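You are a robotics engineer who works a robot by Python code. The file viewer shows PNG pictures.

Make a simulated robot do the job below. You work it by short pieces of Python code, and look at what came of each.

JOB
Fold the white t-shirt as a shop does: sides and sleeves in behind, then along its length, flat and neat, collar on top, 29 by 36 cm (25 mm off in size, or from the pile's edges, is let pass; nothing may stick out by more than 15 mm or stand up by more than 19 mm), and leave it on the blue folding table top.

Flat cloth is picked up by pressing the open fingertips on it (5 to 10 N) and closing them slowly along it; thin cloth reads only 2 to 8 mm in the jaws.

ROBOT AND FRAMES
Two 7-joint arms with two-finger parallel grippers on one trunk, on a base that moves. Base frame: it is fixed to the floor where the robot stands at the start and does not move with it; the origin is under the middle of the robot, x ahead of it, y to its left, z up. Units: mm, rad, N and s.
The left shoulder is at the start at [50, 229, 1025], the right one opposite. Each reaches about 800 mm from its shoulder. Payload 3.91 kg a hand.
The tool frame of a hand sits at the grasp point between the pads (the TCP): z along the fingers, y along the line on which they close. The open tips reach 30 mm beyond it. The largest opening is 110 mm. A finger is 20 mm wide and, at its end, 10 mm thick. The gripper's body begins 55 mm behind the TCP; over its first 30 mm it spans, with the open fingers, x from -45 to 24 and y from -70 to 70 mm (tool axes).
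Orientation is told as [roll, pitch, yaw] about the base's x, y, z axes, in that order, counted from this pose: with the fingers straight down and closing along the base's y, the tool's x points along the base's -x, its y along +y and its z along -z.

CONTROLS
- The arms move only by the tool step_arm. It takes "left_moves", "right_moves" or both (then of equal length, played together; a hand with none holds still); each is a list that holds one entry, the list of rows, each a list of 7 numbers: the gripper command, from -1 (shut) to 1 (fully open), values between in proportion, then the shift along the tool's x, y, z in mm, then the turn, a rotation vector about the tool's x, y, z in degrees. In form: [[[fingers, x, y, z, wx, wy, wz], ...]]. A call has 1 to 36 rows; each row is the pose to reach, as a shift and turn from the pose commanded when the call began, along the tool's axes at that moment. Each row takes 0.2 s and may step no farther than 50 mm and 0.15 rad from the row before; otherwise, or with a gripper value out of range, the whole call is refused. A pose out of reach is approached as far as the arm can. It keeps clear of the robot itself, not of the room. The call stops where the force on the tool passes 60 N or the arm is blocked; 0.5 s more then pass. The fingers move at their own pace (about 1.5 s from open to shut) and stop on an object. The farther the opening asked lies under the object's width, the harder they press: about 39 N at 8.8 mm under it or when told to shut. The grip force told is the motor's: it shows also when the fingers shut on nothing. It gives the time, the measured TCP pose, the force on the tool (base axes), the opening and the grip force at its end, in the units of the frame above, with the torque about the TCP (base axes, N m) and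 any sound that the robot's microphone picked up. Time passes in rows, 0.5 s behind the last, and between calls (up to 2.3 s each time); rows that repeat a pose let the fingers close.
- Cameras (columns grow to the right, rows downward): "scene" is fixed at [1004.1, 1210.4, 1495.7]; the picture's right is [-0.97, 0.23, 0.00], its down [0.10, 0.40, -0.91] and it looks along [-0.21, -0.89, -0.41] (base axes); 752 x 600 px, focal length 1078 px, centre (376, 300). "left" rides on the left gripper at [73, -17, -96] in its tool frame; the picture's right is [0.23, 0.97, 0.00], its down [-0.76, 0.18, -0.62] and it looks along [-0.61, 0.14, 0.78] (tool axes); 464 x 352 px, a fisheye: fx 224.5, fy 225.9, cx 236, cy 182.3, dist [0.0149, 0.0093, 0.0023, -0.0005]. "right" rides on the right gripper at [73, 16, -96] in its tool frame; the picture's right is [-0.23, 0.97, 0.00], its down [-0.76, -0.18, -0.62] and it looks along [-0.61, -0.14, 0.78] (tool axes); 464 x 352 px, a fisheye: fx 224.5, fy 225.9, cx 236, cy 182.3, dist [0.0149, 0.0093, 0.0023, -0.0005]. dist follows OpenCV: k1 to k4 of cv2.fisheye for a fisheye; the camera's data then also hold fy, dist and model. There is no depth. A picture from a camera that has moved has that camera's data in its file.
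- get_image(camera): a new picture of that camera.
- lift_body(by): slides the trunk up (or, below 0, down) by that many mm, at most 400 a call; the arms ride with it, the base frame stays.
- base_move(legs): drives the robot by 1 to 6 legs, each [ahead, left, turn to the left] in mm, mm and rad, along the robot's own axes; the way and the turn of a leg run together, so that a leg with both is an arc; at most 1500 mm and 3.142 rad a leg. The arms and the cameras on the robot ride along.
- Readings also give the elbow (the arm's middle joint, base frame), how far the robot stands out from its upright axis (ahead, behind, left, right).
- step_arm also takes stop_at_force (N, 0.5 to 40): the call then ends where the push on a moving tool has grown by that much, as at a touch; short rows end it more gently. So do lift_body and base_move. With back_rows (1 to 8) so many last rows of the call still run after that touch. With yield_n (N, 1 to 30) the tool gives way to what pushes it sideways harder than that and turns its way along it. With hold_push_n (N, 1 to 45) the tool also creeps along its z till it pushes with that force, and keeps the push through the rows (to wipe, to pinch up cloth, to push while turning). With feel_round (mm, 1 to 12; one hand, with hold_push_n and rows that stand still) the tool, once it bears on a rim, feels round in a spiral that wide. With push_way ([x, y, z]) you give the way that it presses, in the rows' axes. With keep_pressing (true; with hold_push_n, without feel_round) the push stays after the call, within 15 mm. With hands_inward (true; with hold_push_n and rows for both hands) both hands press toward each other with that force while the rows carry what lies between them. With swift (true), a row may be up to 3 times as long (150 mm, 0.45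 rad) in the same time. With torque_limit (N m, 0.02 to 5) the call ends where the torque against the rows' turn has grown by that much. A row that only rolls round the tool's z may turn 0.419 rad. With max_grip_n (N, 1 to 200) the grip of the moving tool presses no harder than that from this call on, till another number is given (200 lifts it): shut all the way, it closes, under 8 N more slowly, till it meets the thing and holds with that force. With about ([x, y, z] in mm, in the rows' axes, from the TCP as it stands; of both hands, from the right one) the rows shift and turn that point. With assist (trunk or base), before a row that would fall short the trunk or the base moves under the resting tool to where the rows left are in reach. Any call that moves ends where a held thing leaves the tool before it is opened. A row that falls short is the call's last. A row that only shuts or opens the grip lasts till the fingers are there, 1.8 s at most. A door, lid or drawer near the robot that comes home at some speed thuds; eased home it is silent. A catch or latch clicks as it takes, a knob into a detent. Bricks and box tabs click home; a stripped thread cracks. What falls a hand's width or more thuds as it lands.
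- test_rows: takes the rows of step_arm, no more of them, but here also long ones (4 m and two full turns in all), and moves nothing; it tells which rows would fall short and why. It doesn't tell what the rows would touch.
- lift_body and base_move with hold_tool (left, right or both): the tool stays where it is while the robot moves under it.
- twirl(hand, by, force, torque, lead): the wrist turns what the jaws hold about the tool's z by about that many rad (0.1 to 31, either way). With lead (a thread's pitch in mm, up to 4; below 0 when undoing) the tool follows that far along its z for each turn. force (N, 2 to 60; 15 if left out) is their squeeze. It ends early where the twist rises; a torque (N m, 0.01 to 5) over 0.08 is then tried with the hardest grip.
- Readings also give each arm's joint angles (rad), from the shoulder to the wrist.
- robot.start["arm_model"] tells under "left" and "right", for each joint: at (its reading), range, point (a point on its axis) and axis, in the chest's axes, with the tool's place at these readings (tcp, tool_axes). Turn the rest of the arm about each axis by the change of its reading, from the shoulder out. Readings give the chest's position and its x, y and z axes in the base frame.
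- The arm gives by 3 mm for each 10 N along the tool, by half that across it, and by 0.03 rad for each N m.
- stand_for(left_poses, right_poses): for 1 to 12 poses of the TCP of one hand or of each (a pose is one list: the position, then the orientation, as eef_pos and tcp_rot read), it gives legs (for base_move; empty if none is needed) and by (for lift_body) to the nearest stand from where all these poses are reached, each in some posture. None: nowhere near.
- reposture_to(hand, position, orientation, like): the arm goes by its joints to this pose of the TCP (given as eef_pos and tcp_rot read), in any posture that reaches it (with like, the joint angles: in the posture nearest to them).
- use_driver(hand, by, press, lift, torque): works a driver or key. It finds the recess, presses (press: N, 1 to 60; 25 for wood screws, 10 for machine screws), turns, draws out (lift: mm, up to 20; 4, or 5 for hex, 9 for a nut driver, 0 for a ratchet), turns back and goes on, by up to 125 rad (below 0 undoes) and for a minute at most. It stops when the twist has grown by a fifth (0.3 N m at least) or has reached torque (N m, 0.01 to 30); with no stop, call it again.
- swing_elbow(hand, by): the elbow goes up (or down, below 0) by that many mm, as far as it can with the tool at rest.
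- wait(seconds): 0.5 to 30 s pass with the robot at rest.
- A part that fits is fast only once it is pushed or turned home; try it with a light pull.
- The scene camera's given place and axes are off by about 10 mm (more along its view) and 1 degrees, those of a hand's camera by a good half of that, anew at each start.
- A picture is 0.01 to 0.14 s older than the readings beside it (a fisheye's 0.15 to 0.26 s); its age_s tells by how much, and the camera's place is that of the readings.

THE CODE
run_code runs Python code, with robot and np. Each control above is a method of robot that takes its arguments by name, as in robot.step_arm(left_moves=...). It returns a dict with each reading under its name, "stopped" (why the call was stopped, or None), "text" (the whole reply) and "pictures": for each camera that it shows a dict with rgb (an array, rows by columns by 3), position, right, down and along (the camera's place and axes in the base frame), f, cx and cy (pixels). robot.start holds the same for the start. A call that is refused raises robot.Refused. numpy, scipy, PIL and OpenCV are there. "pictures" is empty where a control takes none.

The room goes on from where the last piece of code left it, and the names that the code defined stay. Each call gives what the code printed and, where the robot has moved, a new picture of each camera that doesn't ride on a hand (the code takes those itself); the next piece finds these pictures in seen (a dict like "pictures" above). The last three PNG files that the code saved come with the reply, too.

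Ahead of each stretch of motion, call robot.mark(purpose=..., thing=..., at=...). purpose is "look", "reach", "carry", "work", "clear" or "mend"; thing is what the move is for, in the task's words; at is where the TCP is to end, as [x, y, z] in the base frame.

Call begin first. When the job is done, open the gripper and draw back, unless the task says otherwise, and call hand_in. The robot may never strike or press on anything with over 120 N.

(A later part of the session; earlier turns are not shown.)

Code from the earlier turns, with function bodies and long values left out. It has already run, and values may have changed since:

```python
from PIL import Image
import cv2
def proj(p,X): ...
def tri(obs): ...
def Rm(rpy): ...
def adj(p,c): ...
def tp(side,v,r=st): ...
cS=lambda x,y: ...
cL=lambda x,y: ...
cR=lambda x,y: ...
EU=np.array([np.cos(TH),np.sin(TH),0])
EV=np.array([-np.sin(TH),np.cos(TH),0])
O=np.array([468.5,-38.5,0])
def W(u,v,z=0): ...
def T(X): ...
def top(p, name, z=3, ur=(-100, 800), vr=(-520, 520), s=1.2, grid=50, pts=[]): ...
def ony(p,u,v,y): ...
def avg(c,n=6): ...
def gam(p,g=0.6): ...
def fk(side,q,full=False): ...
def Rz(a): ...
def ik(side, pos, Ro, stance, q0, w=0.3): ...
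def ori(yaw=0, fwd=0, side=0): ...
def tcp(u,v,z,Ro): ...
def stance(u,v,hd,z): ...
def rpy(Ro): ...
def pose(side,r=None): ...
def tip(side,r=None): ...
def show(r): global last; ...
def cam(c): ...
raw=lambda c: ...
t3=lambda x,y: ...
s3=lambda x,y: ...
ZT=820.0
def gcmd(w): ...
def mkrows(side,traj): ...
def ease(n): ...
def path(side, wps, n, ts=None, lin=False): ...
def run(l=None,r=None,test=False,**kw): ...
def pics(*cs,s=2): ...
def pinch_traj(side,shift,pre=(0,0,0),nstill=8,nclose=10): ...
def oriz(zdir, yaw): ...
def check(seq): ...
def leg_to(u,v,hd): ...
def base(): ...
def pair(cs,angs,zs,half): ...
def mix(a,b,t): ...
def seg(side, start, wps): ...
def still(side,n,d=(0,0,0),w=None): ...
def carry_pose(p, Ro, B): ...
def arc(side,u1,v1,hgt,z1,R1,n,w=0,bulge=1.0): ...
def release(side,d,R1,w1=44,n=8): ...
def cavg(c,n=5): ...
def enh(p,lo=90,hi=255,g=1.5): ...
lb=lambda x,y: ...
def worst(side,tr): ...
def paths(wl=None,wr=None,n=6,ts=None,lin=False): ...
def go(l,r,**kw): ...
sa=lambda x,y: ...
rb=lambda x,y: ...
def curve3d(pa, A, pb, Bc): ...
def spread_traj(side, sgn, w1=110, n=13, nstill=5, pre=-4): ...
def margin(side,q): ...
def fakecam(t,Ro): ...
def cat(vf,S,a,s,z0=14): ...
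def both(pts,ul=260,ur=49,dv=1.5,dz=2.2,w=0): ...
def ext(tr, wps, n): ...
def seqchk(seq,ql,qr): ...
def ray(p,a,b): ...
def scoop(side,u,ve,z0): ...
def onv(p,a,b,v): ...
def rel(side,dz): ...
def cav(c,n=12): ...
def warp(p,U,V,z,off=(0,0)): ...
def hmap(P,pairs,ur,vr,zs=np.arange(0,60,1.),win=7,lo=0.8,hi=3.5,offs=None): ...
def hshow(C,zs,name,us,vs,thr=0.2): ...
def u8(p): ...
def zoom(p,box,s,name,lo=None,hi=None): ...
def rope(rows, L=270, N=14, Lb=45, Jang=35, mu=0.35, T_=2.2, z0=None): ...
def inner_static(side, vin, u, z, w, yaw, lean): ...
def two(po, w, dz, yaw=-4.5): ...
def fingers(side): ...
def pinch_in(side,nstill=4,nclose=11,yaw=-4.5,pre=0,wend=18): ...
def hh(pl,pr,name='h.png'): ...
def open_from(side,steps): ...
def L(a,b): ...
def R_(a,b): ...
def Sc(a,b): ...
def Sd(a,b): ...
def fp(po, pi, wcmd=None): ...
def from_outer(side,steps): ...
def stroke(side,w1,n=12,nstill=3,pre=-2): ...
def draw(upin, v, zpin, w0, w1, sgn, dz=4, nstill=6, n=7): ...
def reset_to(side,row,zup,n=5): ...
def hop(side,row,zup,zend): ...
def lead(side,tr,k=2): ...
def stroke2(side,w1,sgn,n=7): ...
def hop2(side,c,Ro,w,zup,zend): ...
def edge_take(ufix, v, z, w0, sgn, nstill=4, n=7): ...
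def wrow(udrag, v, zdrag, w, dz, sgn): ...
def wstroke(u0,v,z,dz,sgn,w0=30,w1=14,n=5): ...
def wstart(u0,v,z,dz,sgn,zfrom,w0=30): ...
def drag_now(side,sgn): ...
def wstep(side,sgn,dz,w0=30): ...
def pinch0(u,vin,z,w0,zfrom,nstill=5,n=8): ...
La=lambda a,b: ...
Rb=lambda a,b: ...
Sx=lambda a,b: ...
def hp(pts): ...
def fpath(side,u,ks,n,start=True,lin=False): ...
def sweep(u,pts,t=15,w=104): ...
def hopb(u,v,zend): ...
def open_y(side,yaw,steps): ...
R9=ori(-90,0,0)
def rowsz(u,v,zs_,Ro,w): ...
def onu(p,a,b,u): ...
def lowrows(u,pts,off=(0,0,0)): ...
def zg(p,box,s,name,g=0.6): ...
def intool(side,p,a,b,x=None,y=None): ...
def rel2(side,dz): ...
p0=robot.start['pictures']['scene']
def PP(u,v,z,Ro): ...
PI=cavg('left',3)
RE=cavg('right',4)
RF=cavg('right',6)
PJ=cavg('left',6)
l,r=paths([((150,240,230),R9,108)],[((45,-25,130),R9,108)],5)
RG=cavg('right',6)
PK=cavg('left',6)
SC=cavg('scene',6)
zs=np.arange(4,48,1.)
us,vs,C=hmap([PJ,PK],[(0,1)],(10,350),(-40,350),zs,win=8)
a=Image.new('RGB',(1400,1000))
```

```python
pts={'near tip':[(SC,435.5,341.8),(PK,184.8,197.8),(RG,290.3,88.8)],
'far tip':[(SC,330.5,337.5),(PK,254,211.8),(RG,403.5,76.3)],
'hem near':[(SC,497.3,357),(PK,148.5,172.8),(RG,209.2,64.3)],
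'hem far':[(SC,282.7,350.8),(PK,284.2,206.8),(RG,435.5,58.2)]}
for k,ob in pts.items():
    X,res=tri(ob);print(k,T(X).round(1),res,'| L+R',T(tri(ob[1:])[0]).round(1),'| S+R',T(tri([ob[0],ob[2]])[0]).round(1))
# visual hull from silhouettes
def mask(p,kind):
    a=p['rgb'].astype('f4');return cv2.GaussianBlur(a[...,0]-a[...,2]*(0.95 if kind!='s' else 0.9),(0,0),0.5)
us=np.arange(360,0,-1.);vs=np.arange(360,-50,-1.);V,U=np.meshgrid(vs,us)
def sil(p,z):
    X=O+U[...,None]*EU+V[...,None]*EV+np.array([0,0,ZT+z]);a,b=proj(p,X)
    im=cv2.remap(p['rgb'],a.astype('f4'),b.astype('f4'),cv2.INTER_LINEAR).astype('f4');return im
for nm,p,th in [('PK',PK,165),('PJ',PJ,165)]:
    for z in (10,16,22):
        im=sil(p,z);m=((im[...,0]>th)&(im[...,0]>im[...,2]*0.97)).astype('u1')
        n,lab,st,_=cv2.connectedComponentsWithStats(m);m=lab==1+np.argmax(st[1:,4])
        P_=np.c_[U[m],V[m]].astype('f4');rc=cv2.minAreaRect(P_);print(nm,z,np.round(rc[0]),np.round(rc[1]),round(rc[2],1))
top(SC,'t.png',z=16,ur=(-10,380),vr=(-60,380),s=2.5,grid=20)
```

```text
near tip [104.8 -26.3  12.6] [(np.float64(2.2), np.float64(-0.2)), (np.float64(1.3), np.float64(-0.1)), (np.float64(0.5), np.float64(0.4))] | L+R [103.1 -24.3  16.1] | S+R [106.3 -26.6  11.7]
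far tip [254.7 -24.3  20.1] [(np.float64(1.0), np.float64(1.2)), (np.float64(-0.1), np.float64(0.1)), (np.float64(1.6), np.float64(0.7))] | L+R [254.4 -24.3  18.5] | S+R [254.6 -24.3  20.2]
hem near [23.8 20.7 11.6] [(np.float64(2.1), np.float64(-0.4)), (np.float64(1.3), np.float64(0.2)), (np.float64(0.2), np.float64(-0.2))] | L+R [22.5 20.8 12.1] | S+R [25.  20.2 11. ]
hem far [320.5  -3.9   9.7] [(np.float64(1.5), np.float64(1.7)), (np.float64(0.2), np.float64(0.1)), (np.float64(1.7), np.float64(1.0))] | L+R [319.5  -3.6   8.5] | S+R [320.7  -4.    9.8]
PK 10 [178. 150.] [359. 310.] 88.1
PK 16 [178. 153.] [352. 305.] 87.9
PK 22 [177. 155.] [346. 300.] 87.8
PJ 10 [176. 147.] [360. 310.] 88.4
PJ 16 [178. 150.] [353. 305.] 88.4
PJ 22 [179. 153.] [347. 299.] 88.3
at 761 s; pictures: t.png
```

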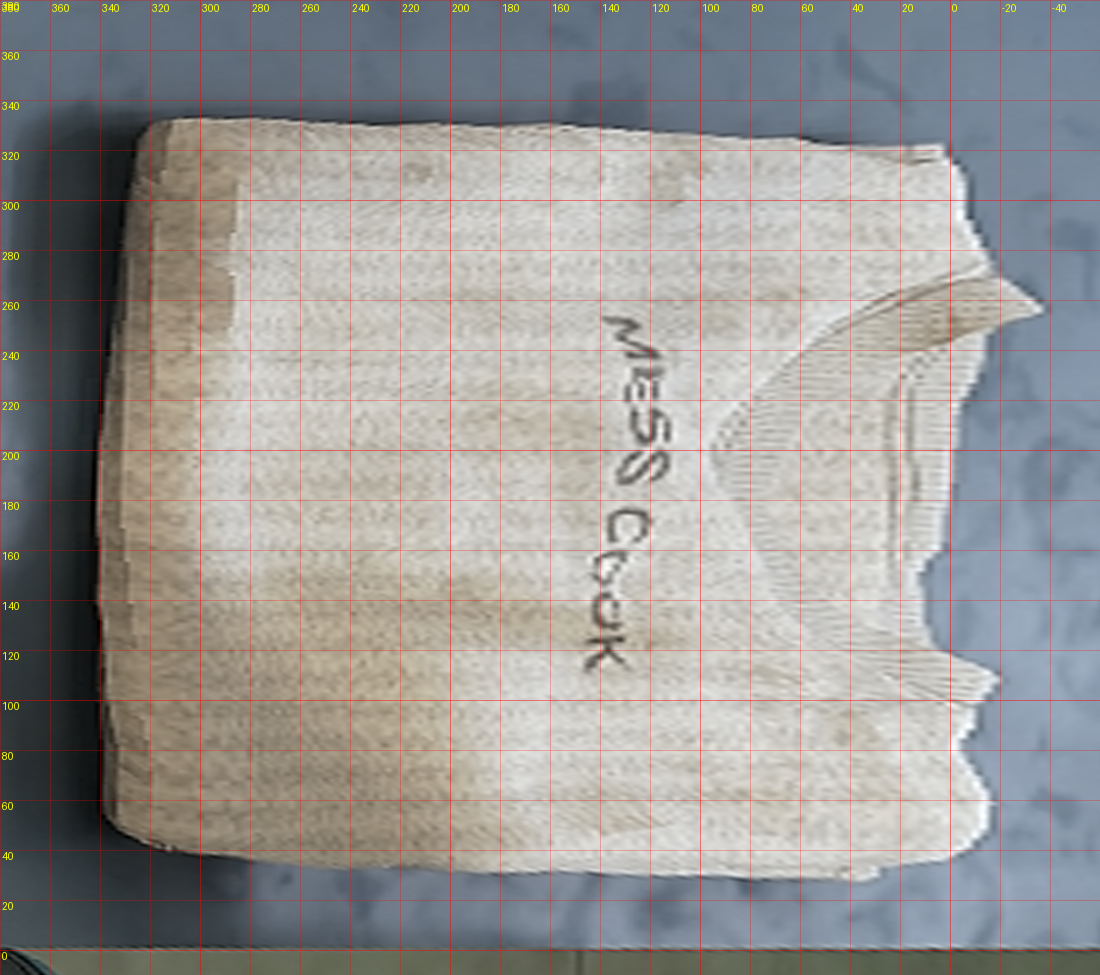

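```python
a=Image.new('RGB',(1500,1000))
zoom(RF,(345,55,415,115),10,'a.png');a.paste(Image.open('a.png'),(0,0))
zoom(RG,(385,25,450,85),10,'a.png');a.paste(Image.open('a.png'),(720,0))
zoom(SC,(270,330,350,375),8,'a.png');a.paste(Image.open('a.png'),(0,620))
zoom(SC,(425,330,510,375),8,'a.png');a.paste(Image.open('a.png'),(720,620));a.save('a.png')
b=Image.new('RGB',(1500,620))
zoom(RF,(135,75,245,135),7,'b.png');b.paste(Image.open('b.png'),(0,0))
zoom(RG,(200,35,305,95),7,'b.png');b.paste(Image.open('b.png'),(775,0));b.save('b.png')
zoom(p0,(0,290,110,420),8,'c.png')
```

```text
at 761 s; pictures: a.png, b.png, c.png
```

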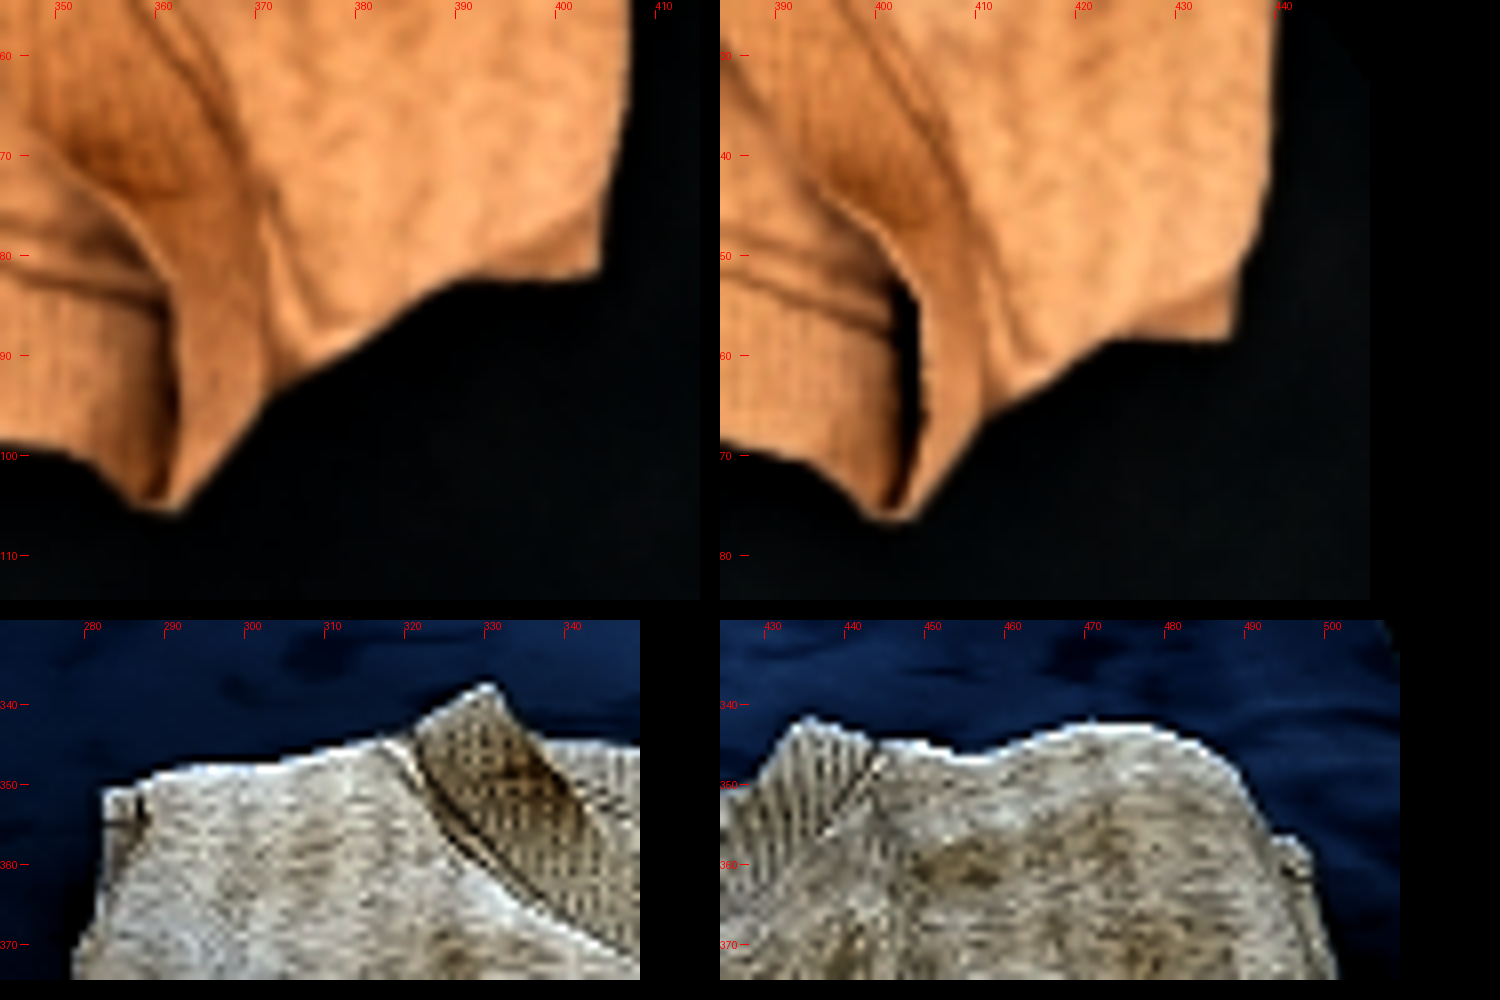

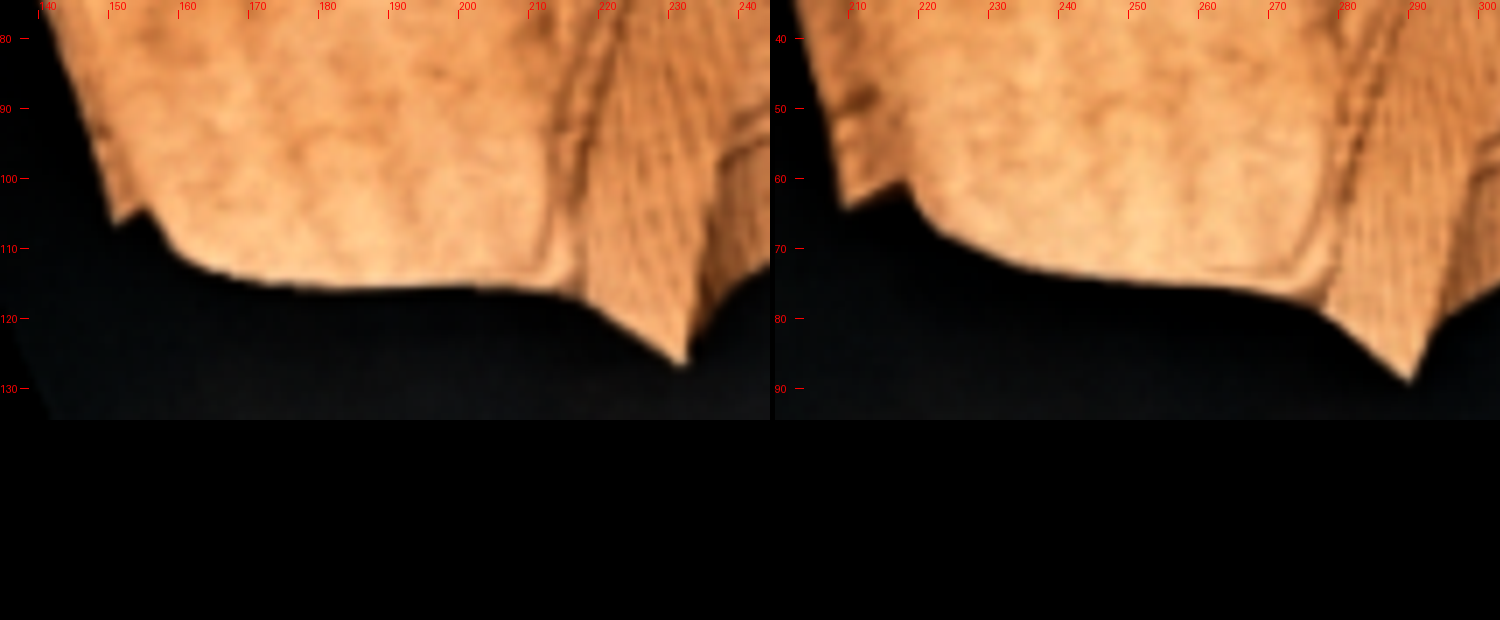

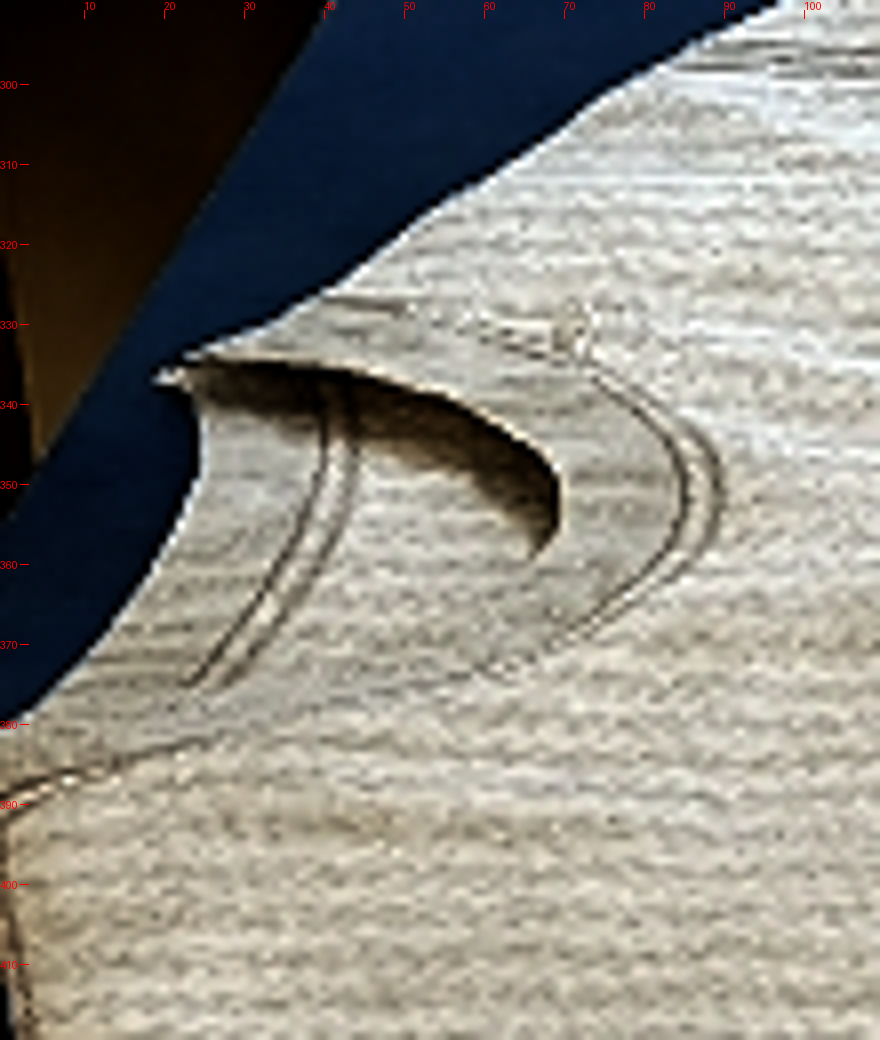

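```python
zs=np.arange(-20,36,1.)
us,vs,C=hmap([RF,RG],[(0,1)],(0,360),(-120,90),zs,win=5)
Z,q=hshow(C[:,0],zs+15,'z1.png',us,vs,thr=0.3)
us,vs,C=hmap([PJ,PK],[(0,1)],(0,420),(-60,350),zs,win=7)
Z2,q2=hshow(C[:,0],zs+15,'z2.png',us,vs,thr=0.3)
```

```text
at 761 s; pictures: z1.png, z2.png
```

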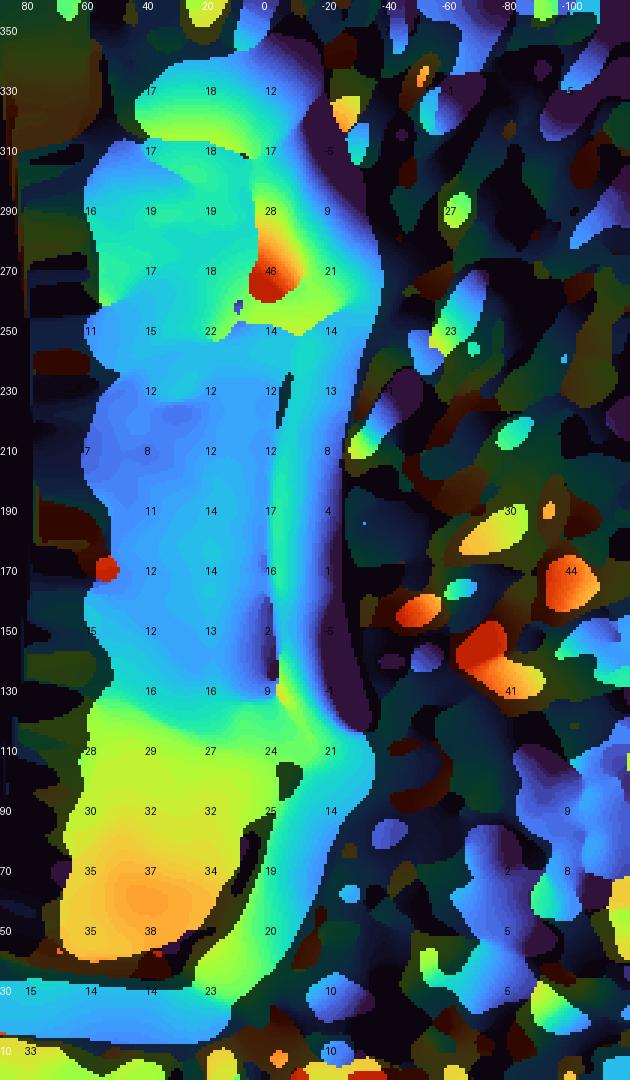

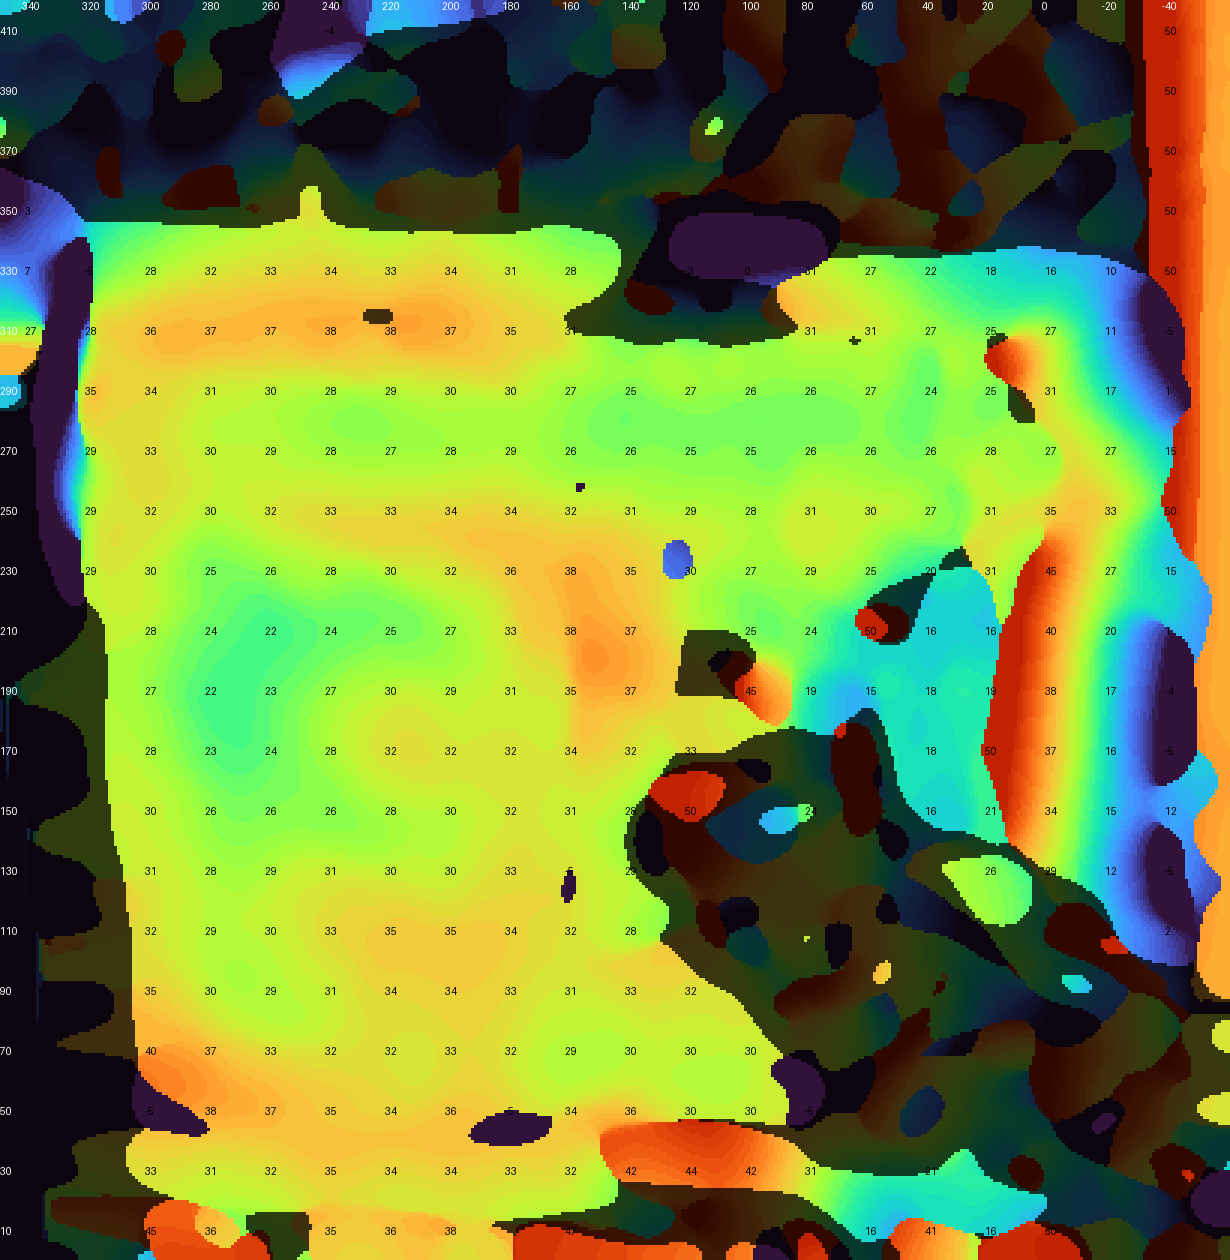

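```python
robot.mark(purpose='work',thing='press the t-shirt\'s near shoulder and near fold corner flat',at=tcp(73,312,9,R9).tolist())
l,r=paths([((73,307,48),R9,20)],[((68,43,48),R9,20)],9)
l+=[((73,v_,z),R9,20) for v_,z in [(307,41),(307.5,34),(308.5,27),(310,21),(311,16),(312,12),(312,9.5),(312,8),(312,7.5),(312,7.5)]]
r+=[((u_,v_,z),R9,20) for u_,v_,z in [(68,43,41),(68,42.5,34),(67.5,42,27),(67,41,21),(66,40,16),(65.5,39.5,12),(65,39,8.5),(65,39,6.5),(65,39,5.5),(65,39,5.5)]]
o=go(l,r)
PD=cavg('left',3);RC=cavg('right',3);hh(PD,RC)
SD=cavg('scene',5);zoom(SD,(240,320,550,500),5,'s.png')
```

```text
every row is in reach
t 764.6 stopped None base [201.3, 83.2, -0.462] chest [200.0, 81.8, 1143.0]
  left tip [ 73.6 311.1  10.7] F [-0.6, -0.6, 9.7] w 20.4 g 1.9 q [ 1.51  1.52 -1.88  2.34  1.3  -1.3  -0.47] el [-74. 561. 314.]
  right tip [65.3 40.   8.6] F [0.3, 1.9, 8.8] w 20.2 g 0.4 q [ 1.81 -0.07 -2.1   1.71 -1.38  1.   -0.15] el [   8. -211.  385.]
["left joints allow a turn about the tool's z of: [2.443, -3.316]", "right joints allow a turn about the tool's z of: [3.316, -2.793]"]
at 765 s; pictures: scene, h.png, s.png
```

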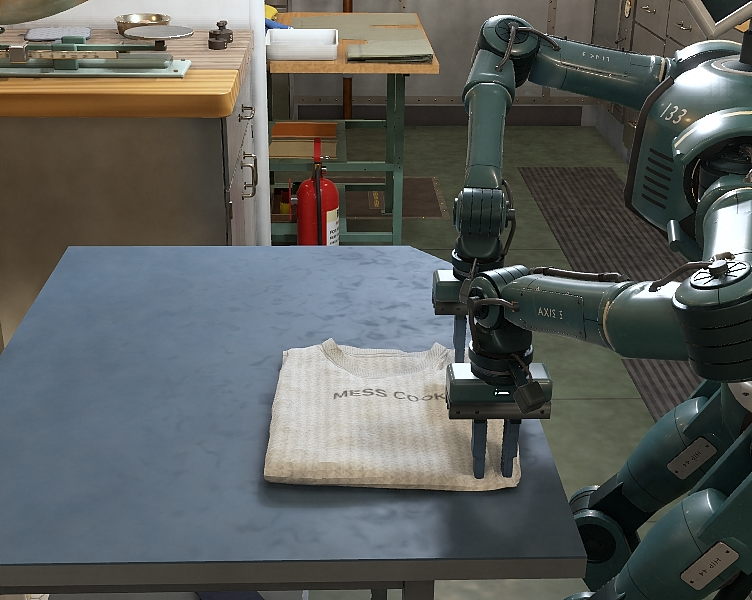

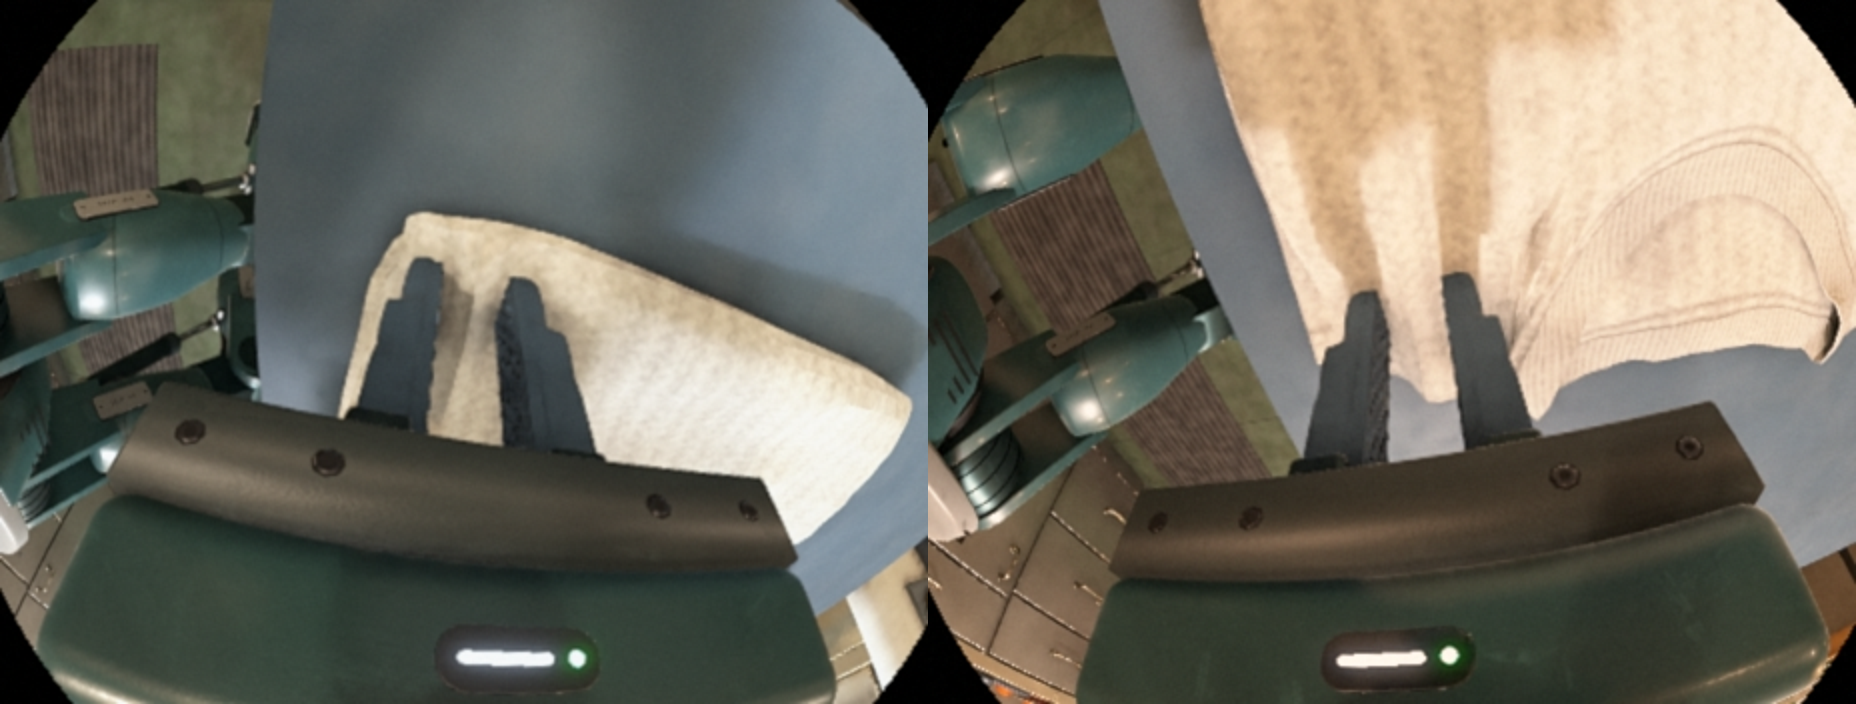

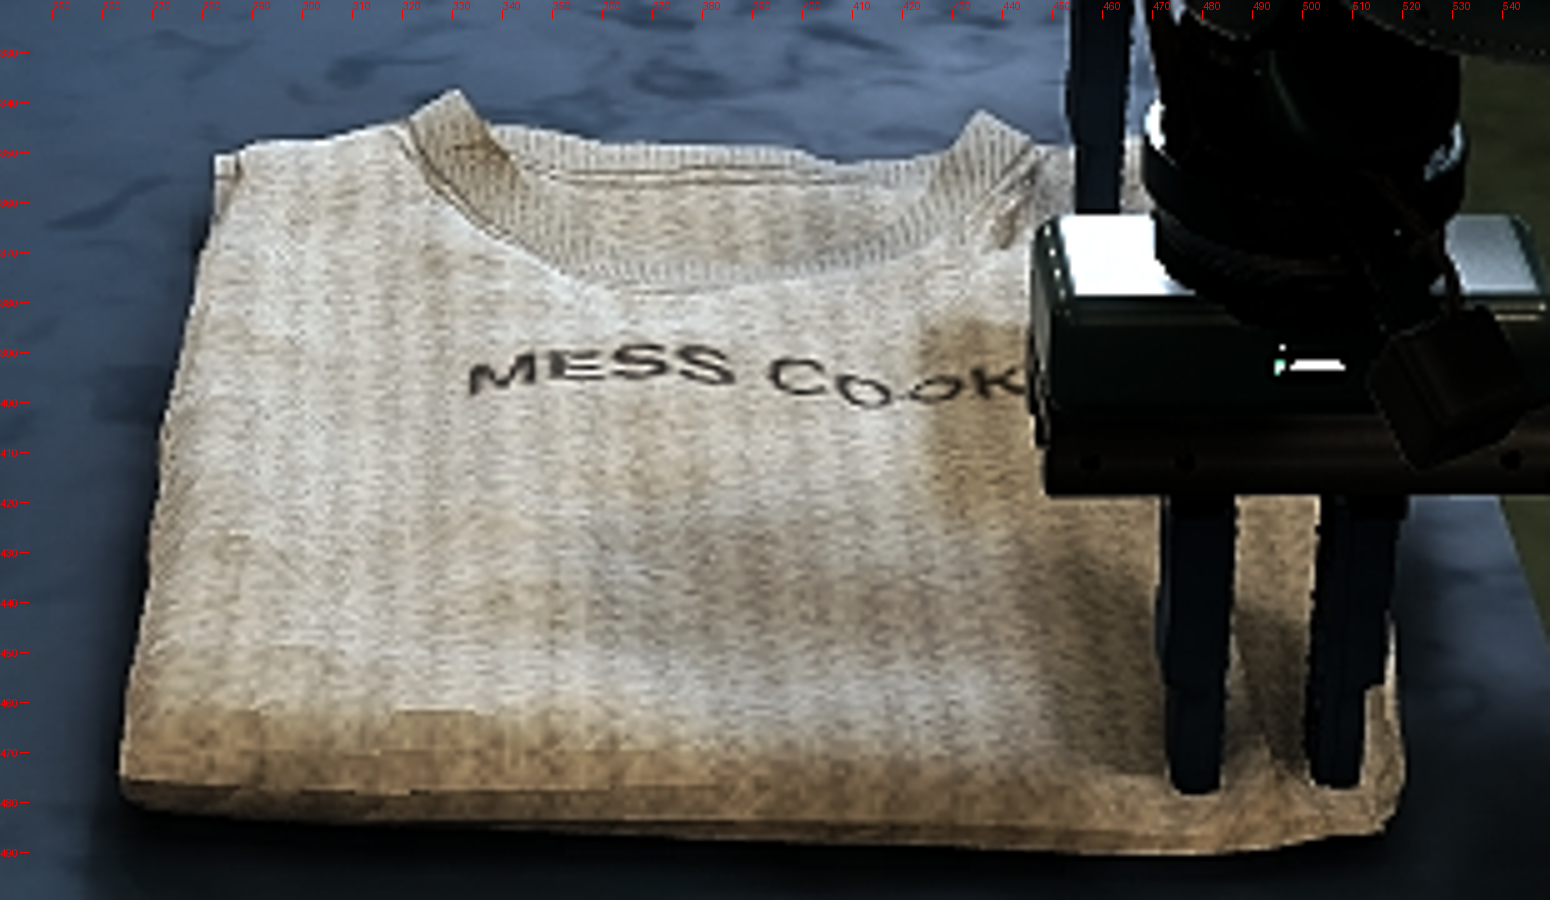

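```python
robot.mark(purpose='clear',thing='the folded t-shirt',at=tcp(165,250,215,R9).tolist())
l,r=paths([((73,312,55),R9,20),((165,250,215),R9,108)],[((65,39,55),R9,20),((115,20,175),R9,108)],10)
o=go(l,r)
PL1=cavg('left',6);RL1=cavg('right',6);SL1=cavg('scene',6)
hh(PL1,RL1)
zoom(SL1,(240,320,550,500),5,'s.png')
top(PL1,'tl.png',z=18,ur=(-10,380),vr=(-60,380),s=2.5,grid=20)
```

```text
every row is in reach
t 767.2 stopped None base [201.2, 83.3, -0.462] chest [200.9, 82.0, 1144.2]
  left tip [165.6 249.6 211.4] F [-0.1, 0.3, -0.1] w 107.8 g 0.0 q [ 1.9   1.14 -1.61  1.99  1.81 -1.76 -0.46] el [ 18. 502. 371.]
  right tip [114.9  19.9 171.9] F [-0.4, 1.0, -0.4] w 108.1 g 0.0 q [ 2.02  0.06 -1.86  1.58 -1.11  1.33 -0.42] el [ -20. -242.  453.]
["left joints allow a turn about the tool's z of: [2.443, -3.491]", "right joints allow a turn about the tool's z of: [4.014, -2.618]"]
at 767 s; pictures: scene, h.png, s.png, tl.png
```

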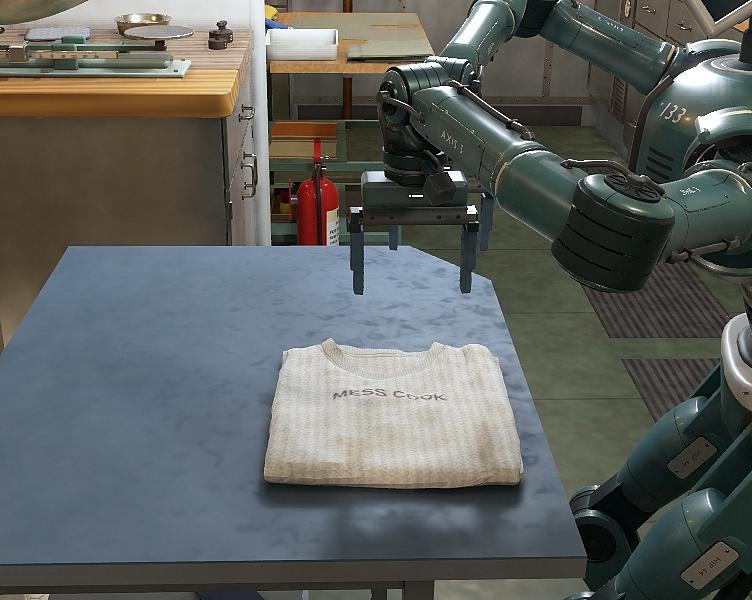

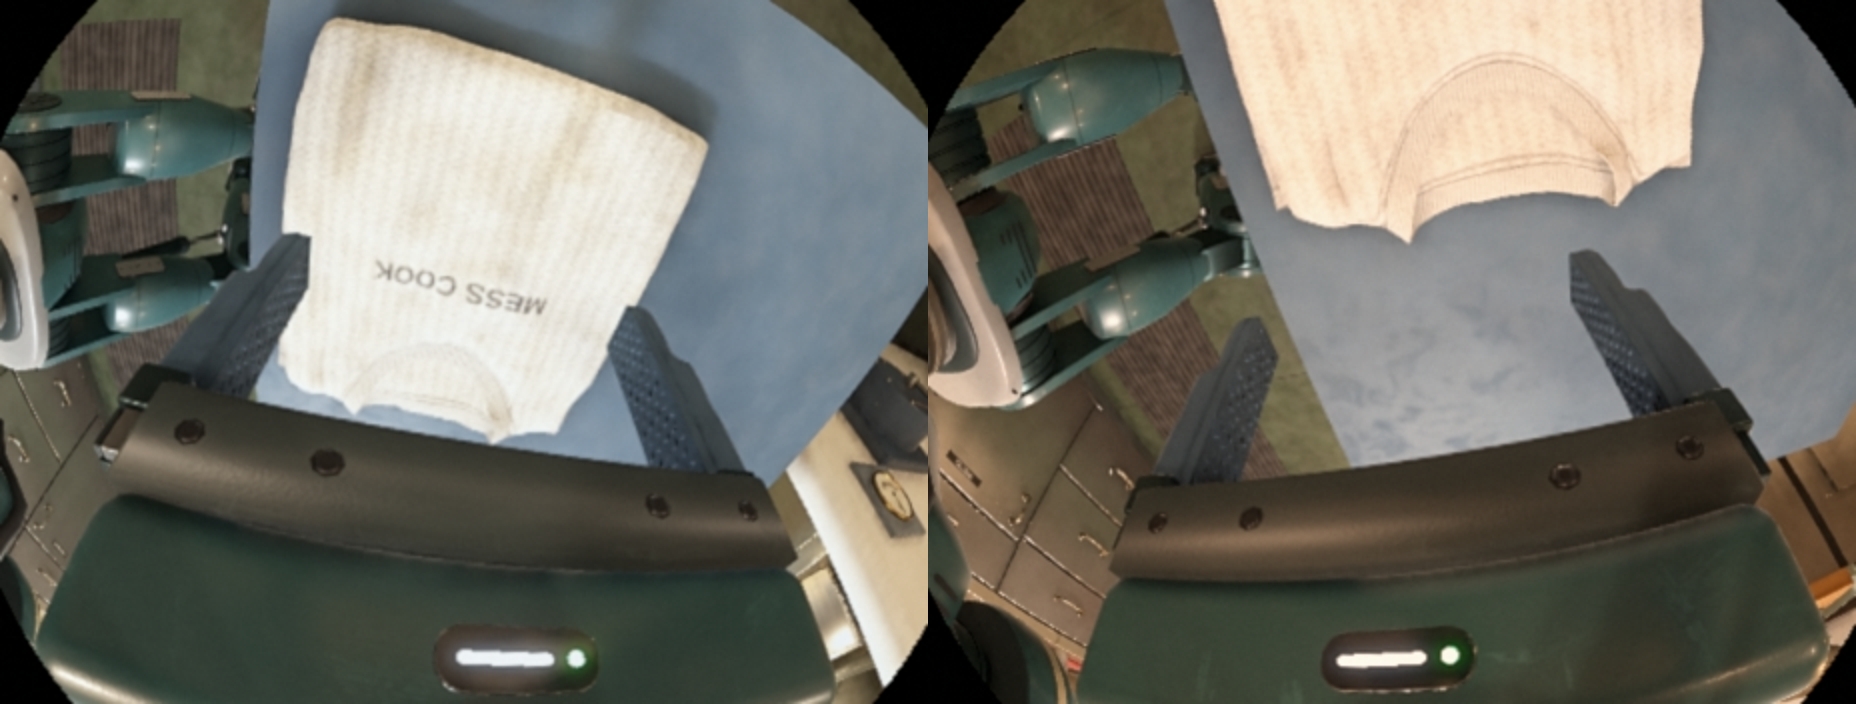

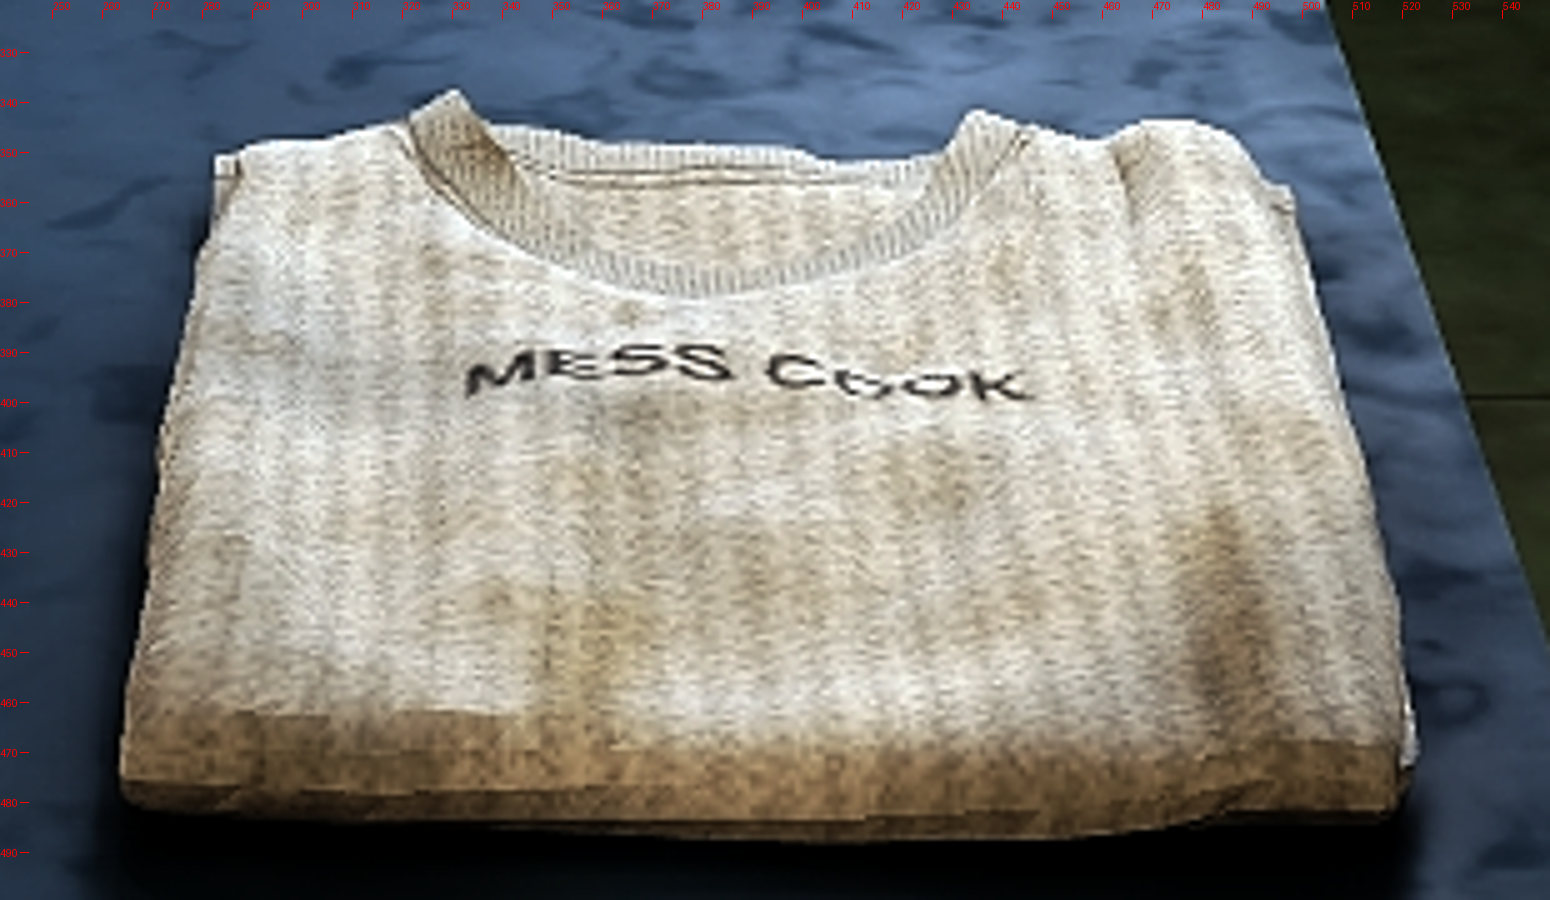

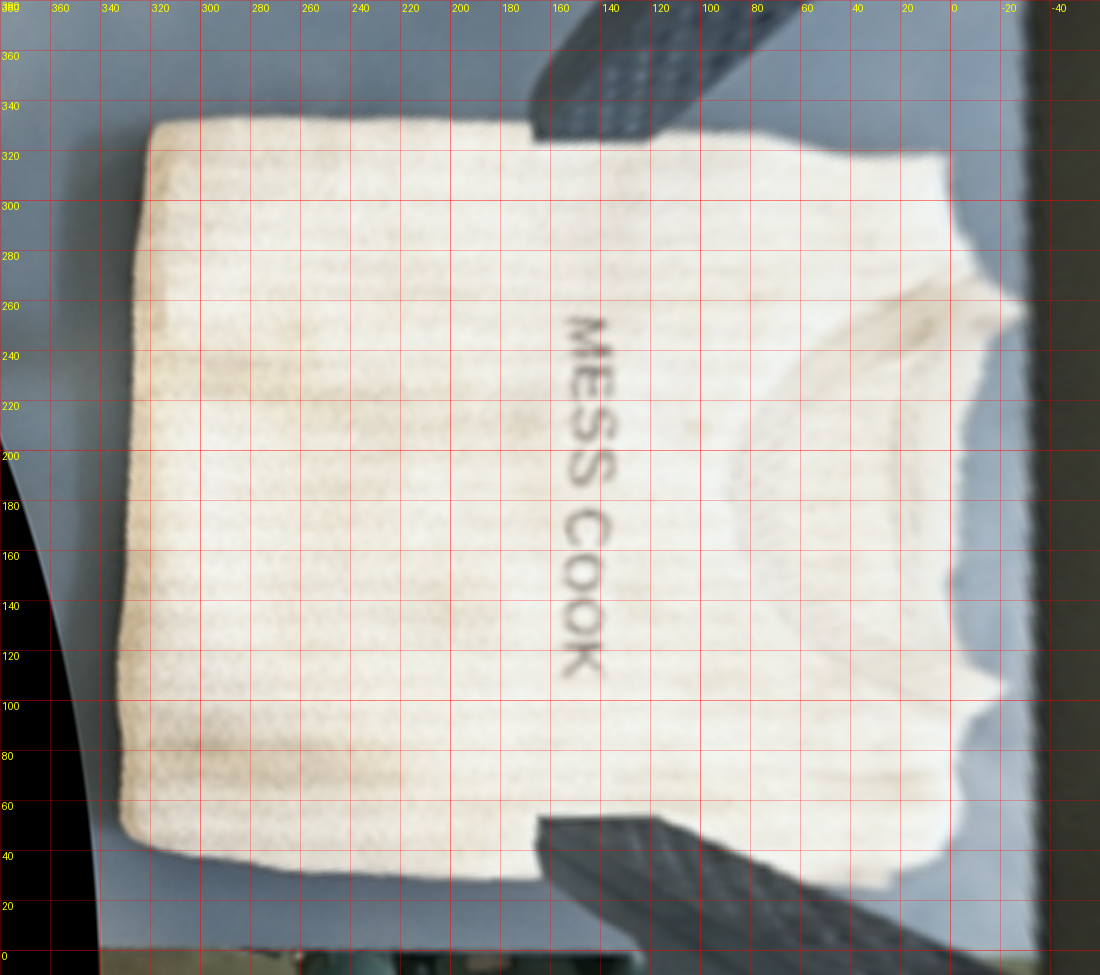

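```python
robot.mark(purpose='clear',thing='the folded t-shirt',at=tcp(60,250,212,R9).tolist())
o=robot.base_move(legs=[leg_to(-390,61,-14)]);show(o)
PL2=cavg('left',6);RL2=cavg('right',6);SL2=cavg('scene',6)
zs=np.arange(-10,46,1.)
us,vs,C=hmap([RL1,RL2],[(0,1)],(0,340),(-90,130),zs,win=5)
Z,q=hshow(C[:,0],zs,'z1.png',us,vs,thr=0.3)
us,vs,C=hmap([PL1,PL2],[(0,1)],(0,350),(-30,350),zs,win=7)
Z2,q2=hshow(C[:,0],zs,'z2.png',us,vs,thr=0.3)
us=np.arange(360,0,-1.);vs=np.arange(360,-50,-1.);V,U=np.meshgrid(vs,us)
for z in (14,18,22):
    im=sil(PL1,z);m=((im[...,0]>165)&(im[...,0]>im[...,2]*0.97)).astype('u1')
    n,lab,st,_=cv2.connectedComponentsWithStats(m);m=lab==1+np.argmax(st[1:,4])
    print(z,np.round(cv2.minAreaRect(np.c_[U[m],V[m]].astype('f4'))[1]))
print('scene change on shirt',np.abs(SL2['rgb'][335:490,262:525].astype(float)-SL1['rgb'][335:490,262:525]).mean())
a=Image.new('RGB',(1504,600));a.paste(Image.fromarray(p0['rgb']),(0,0));a.paste(Image.fromarray(SL2['rgb']),(752,0));a.save('a.png')
```

```text
t 768.7 stopped None base [105.8, 98.9, -0.462] chest [102.3, 102.8, 1144.2]
  left tip [ 64.2 248.6 211.3] F [0.0, 0.5, 0.2] w 107.8 g 0.1 q [ 1.9   1.14 -1.61  1.99  1.81 -1.76 -0.46] el [-83. 502. 371.]
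  right tip [ 14.2  19.  171.9] F [-0.5, 1.4, -0.2] w 108.1 g 0.0 q [ 2.02  0.06 -1.86  1.58 -1.11  1.33 -0.41] el [-120. -243.  453.]
14 [359. 307.]
18 [354. 303.]
22 [350. 299.]
scene change on shirt 7.4475816672799375
at 769 s; pictures: scene, z1.png, z2.png, a.png
```

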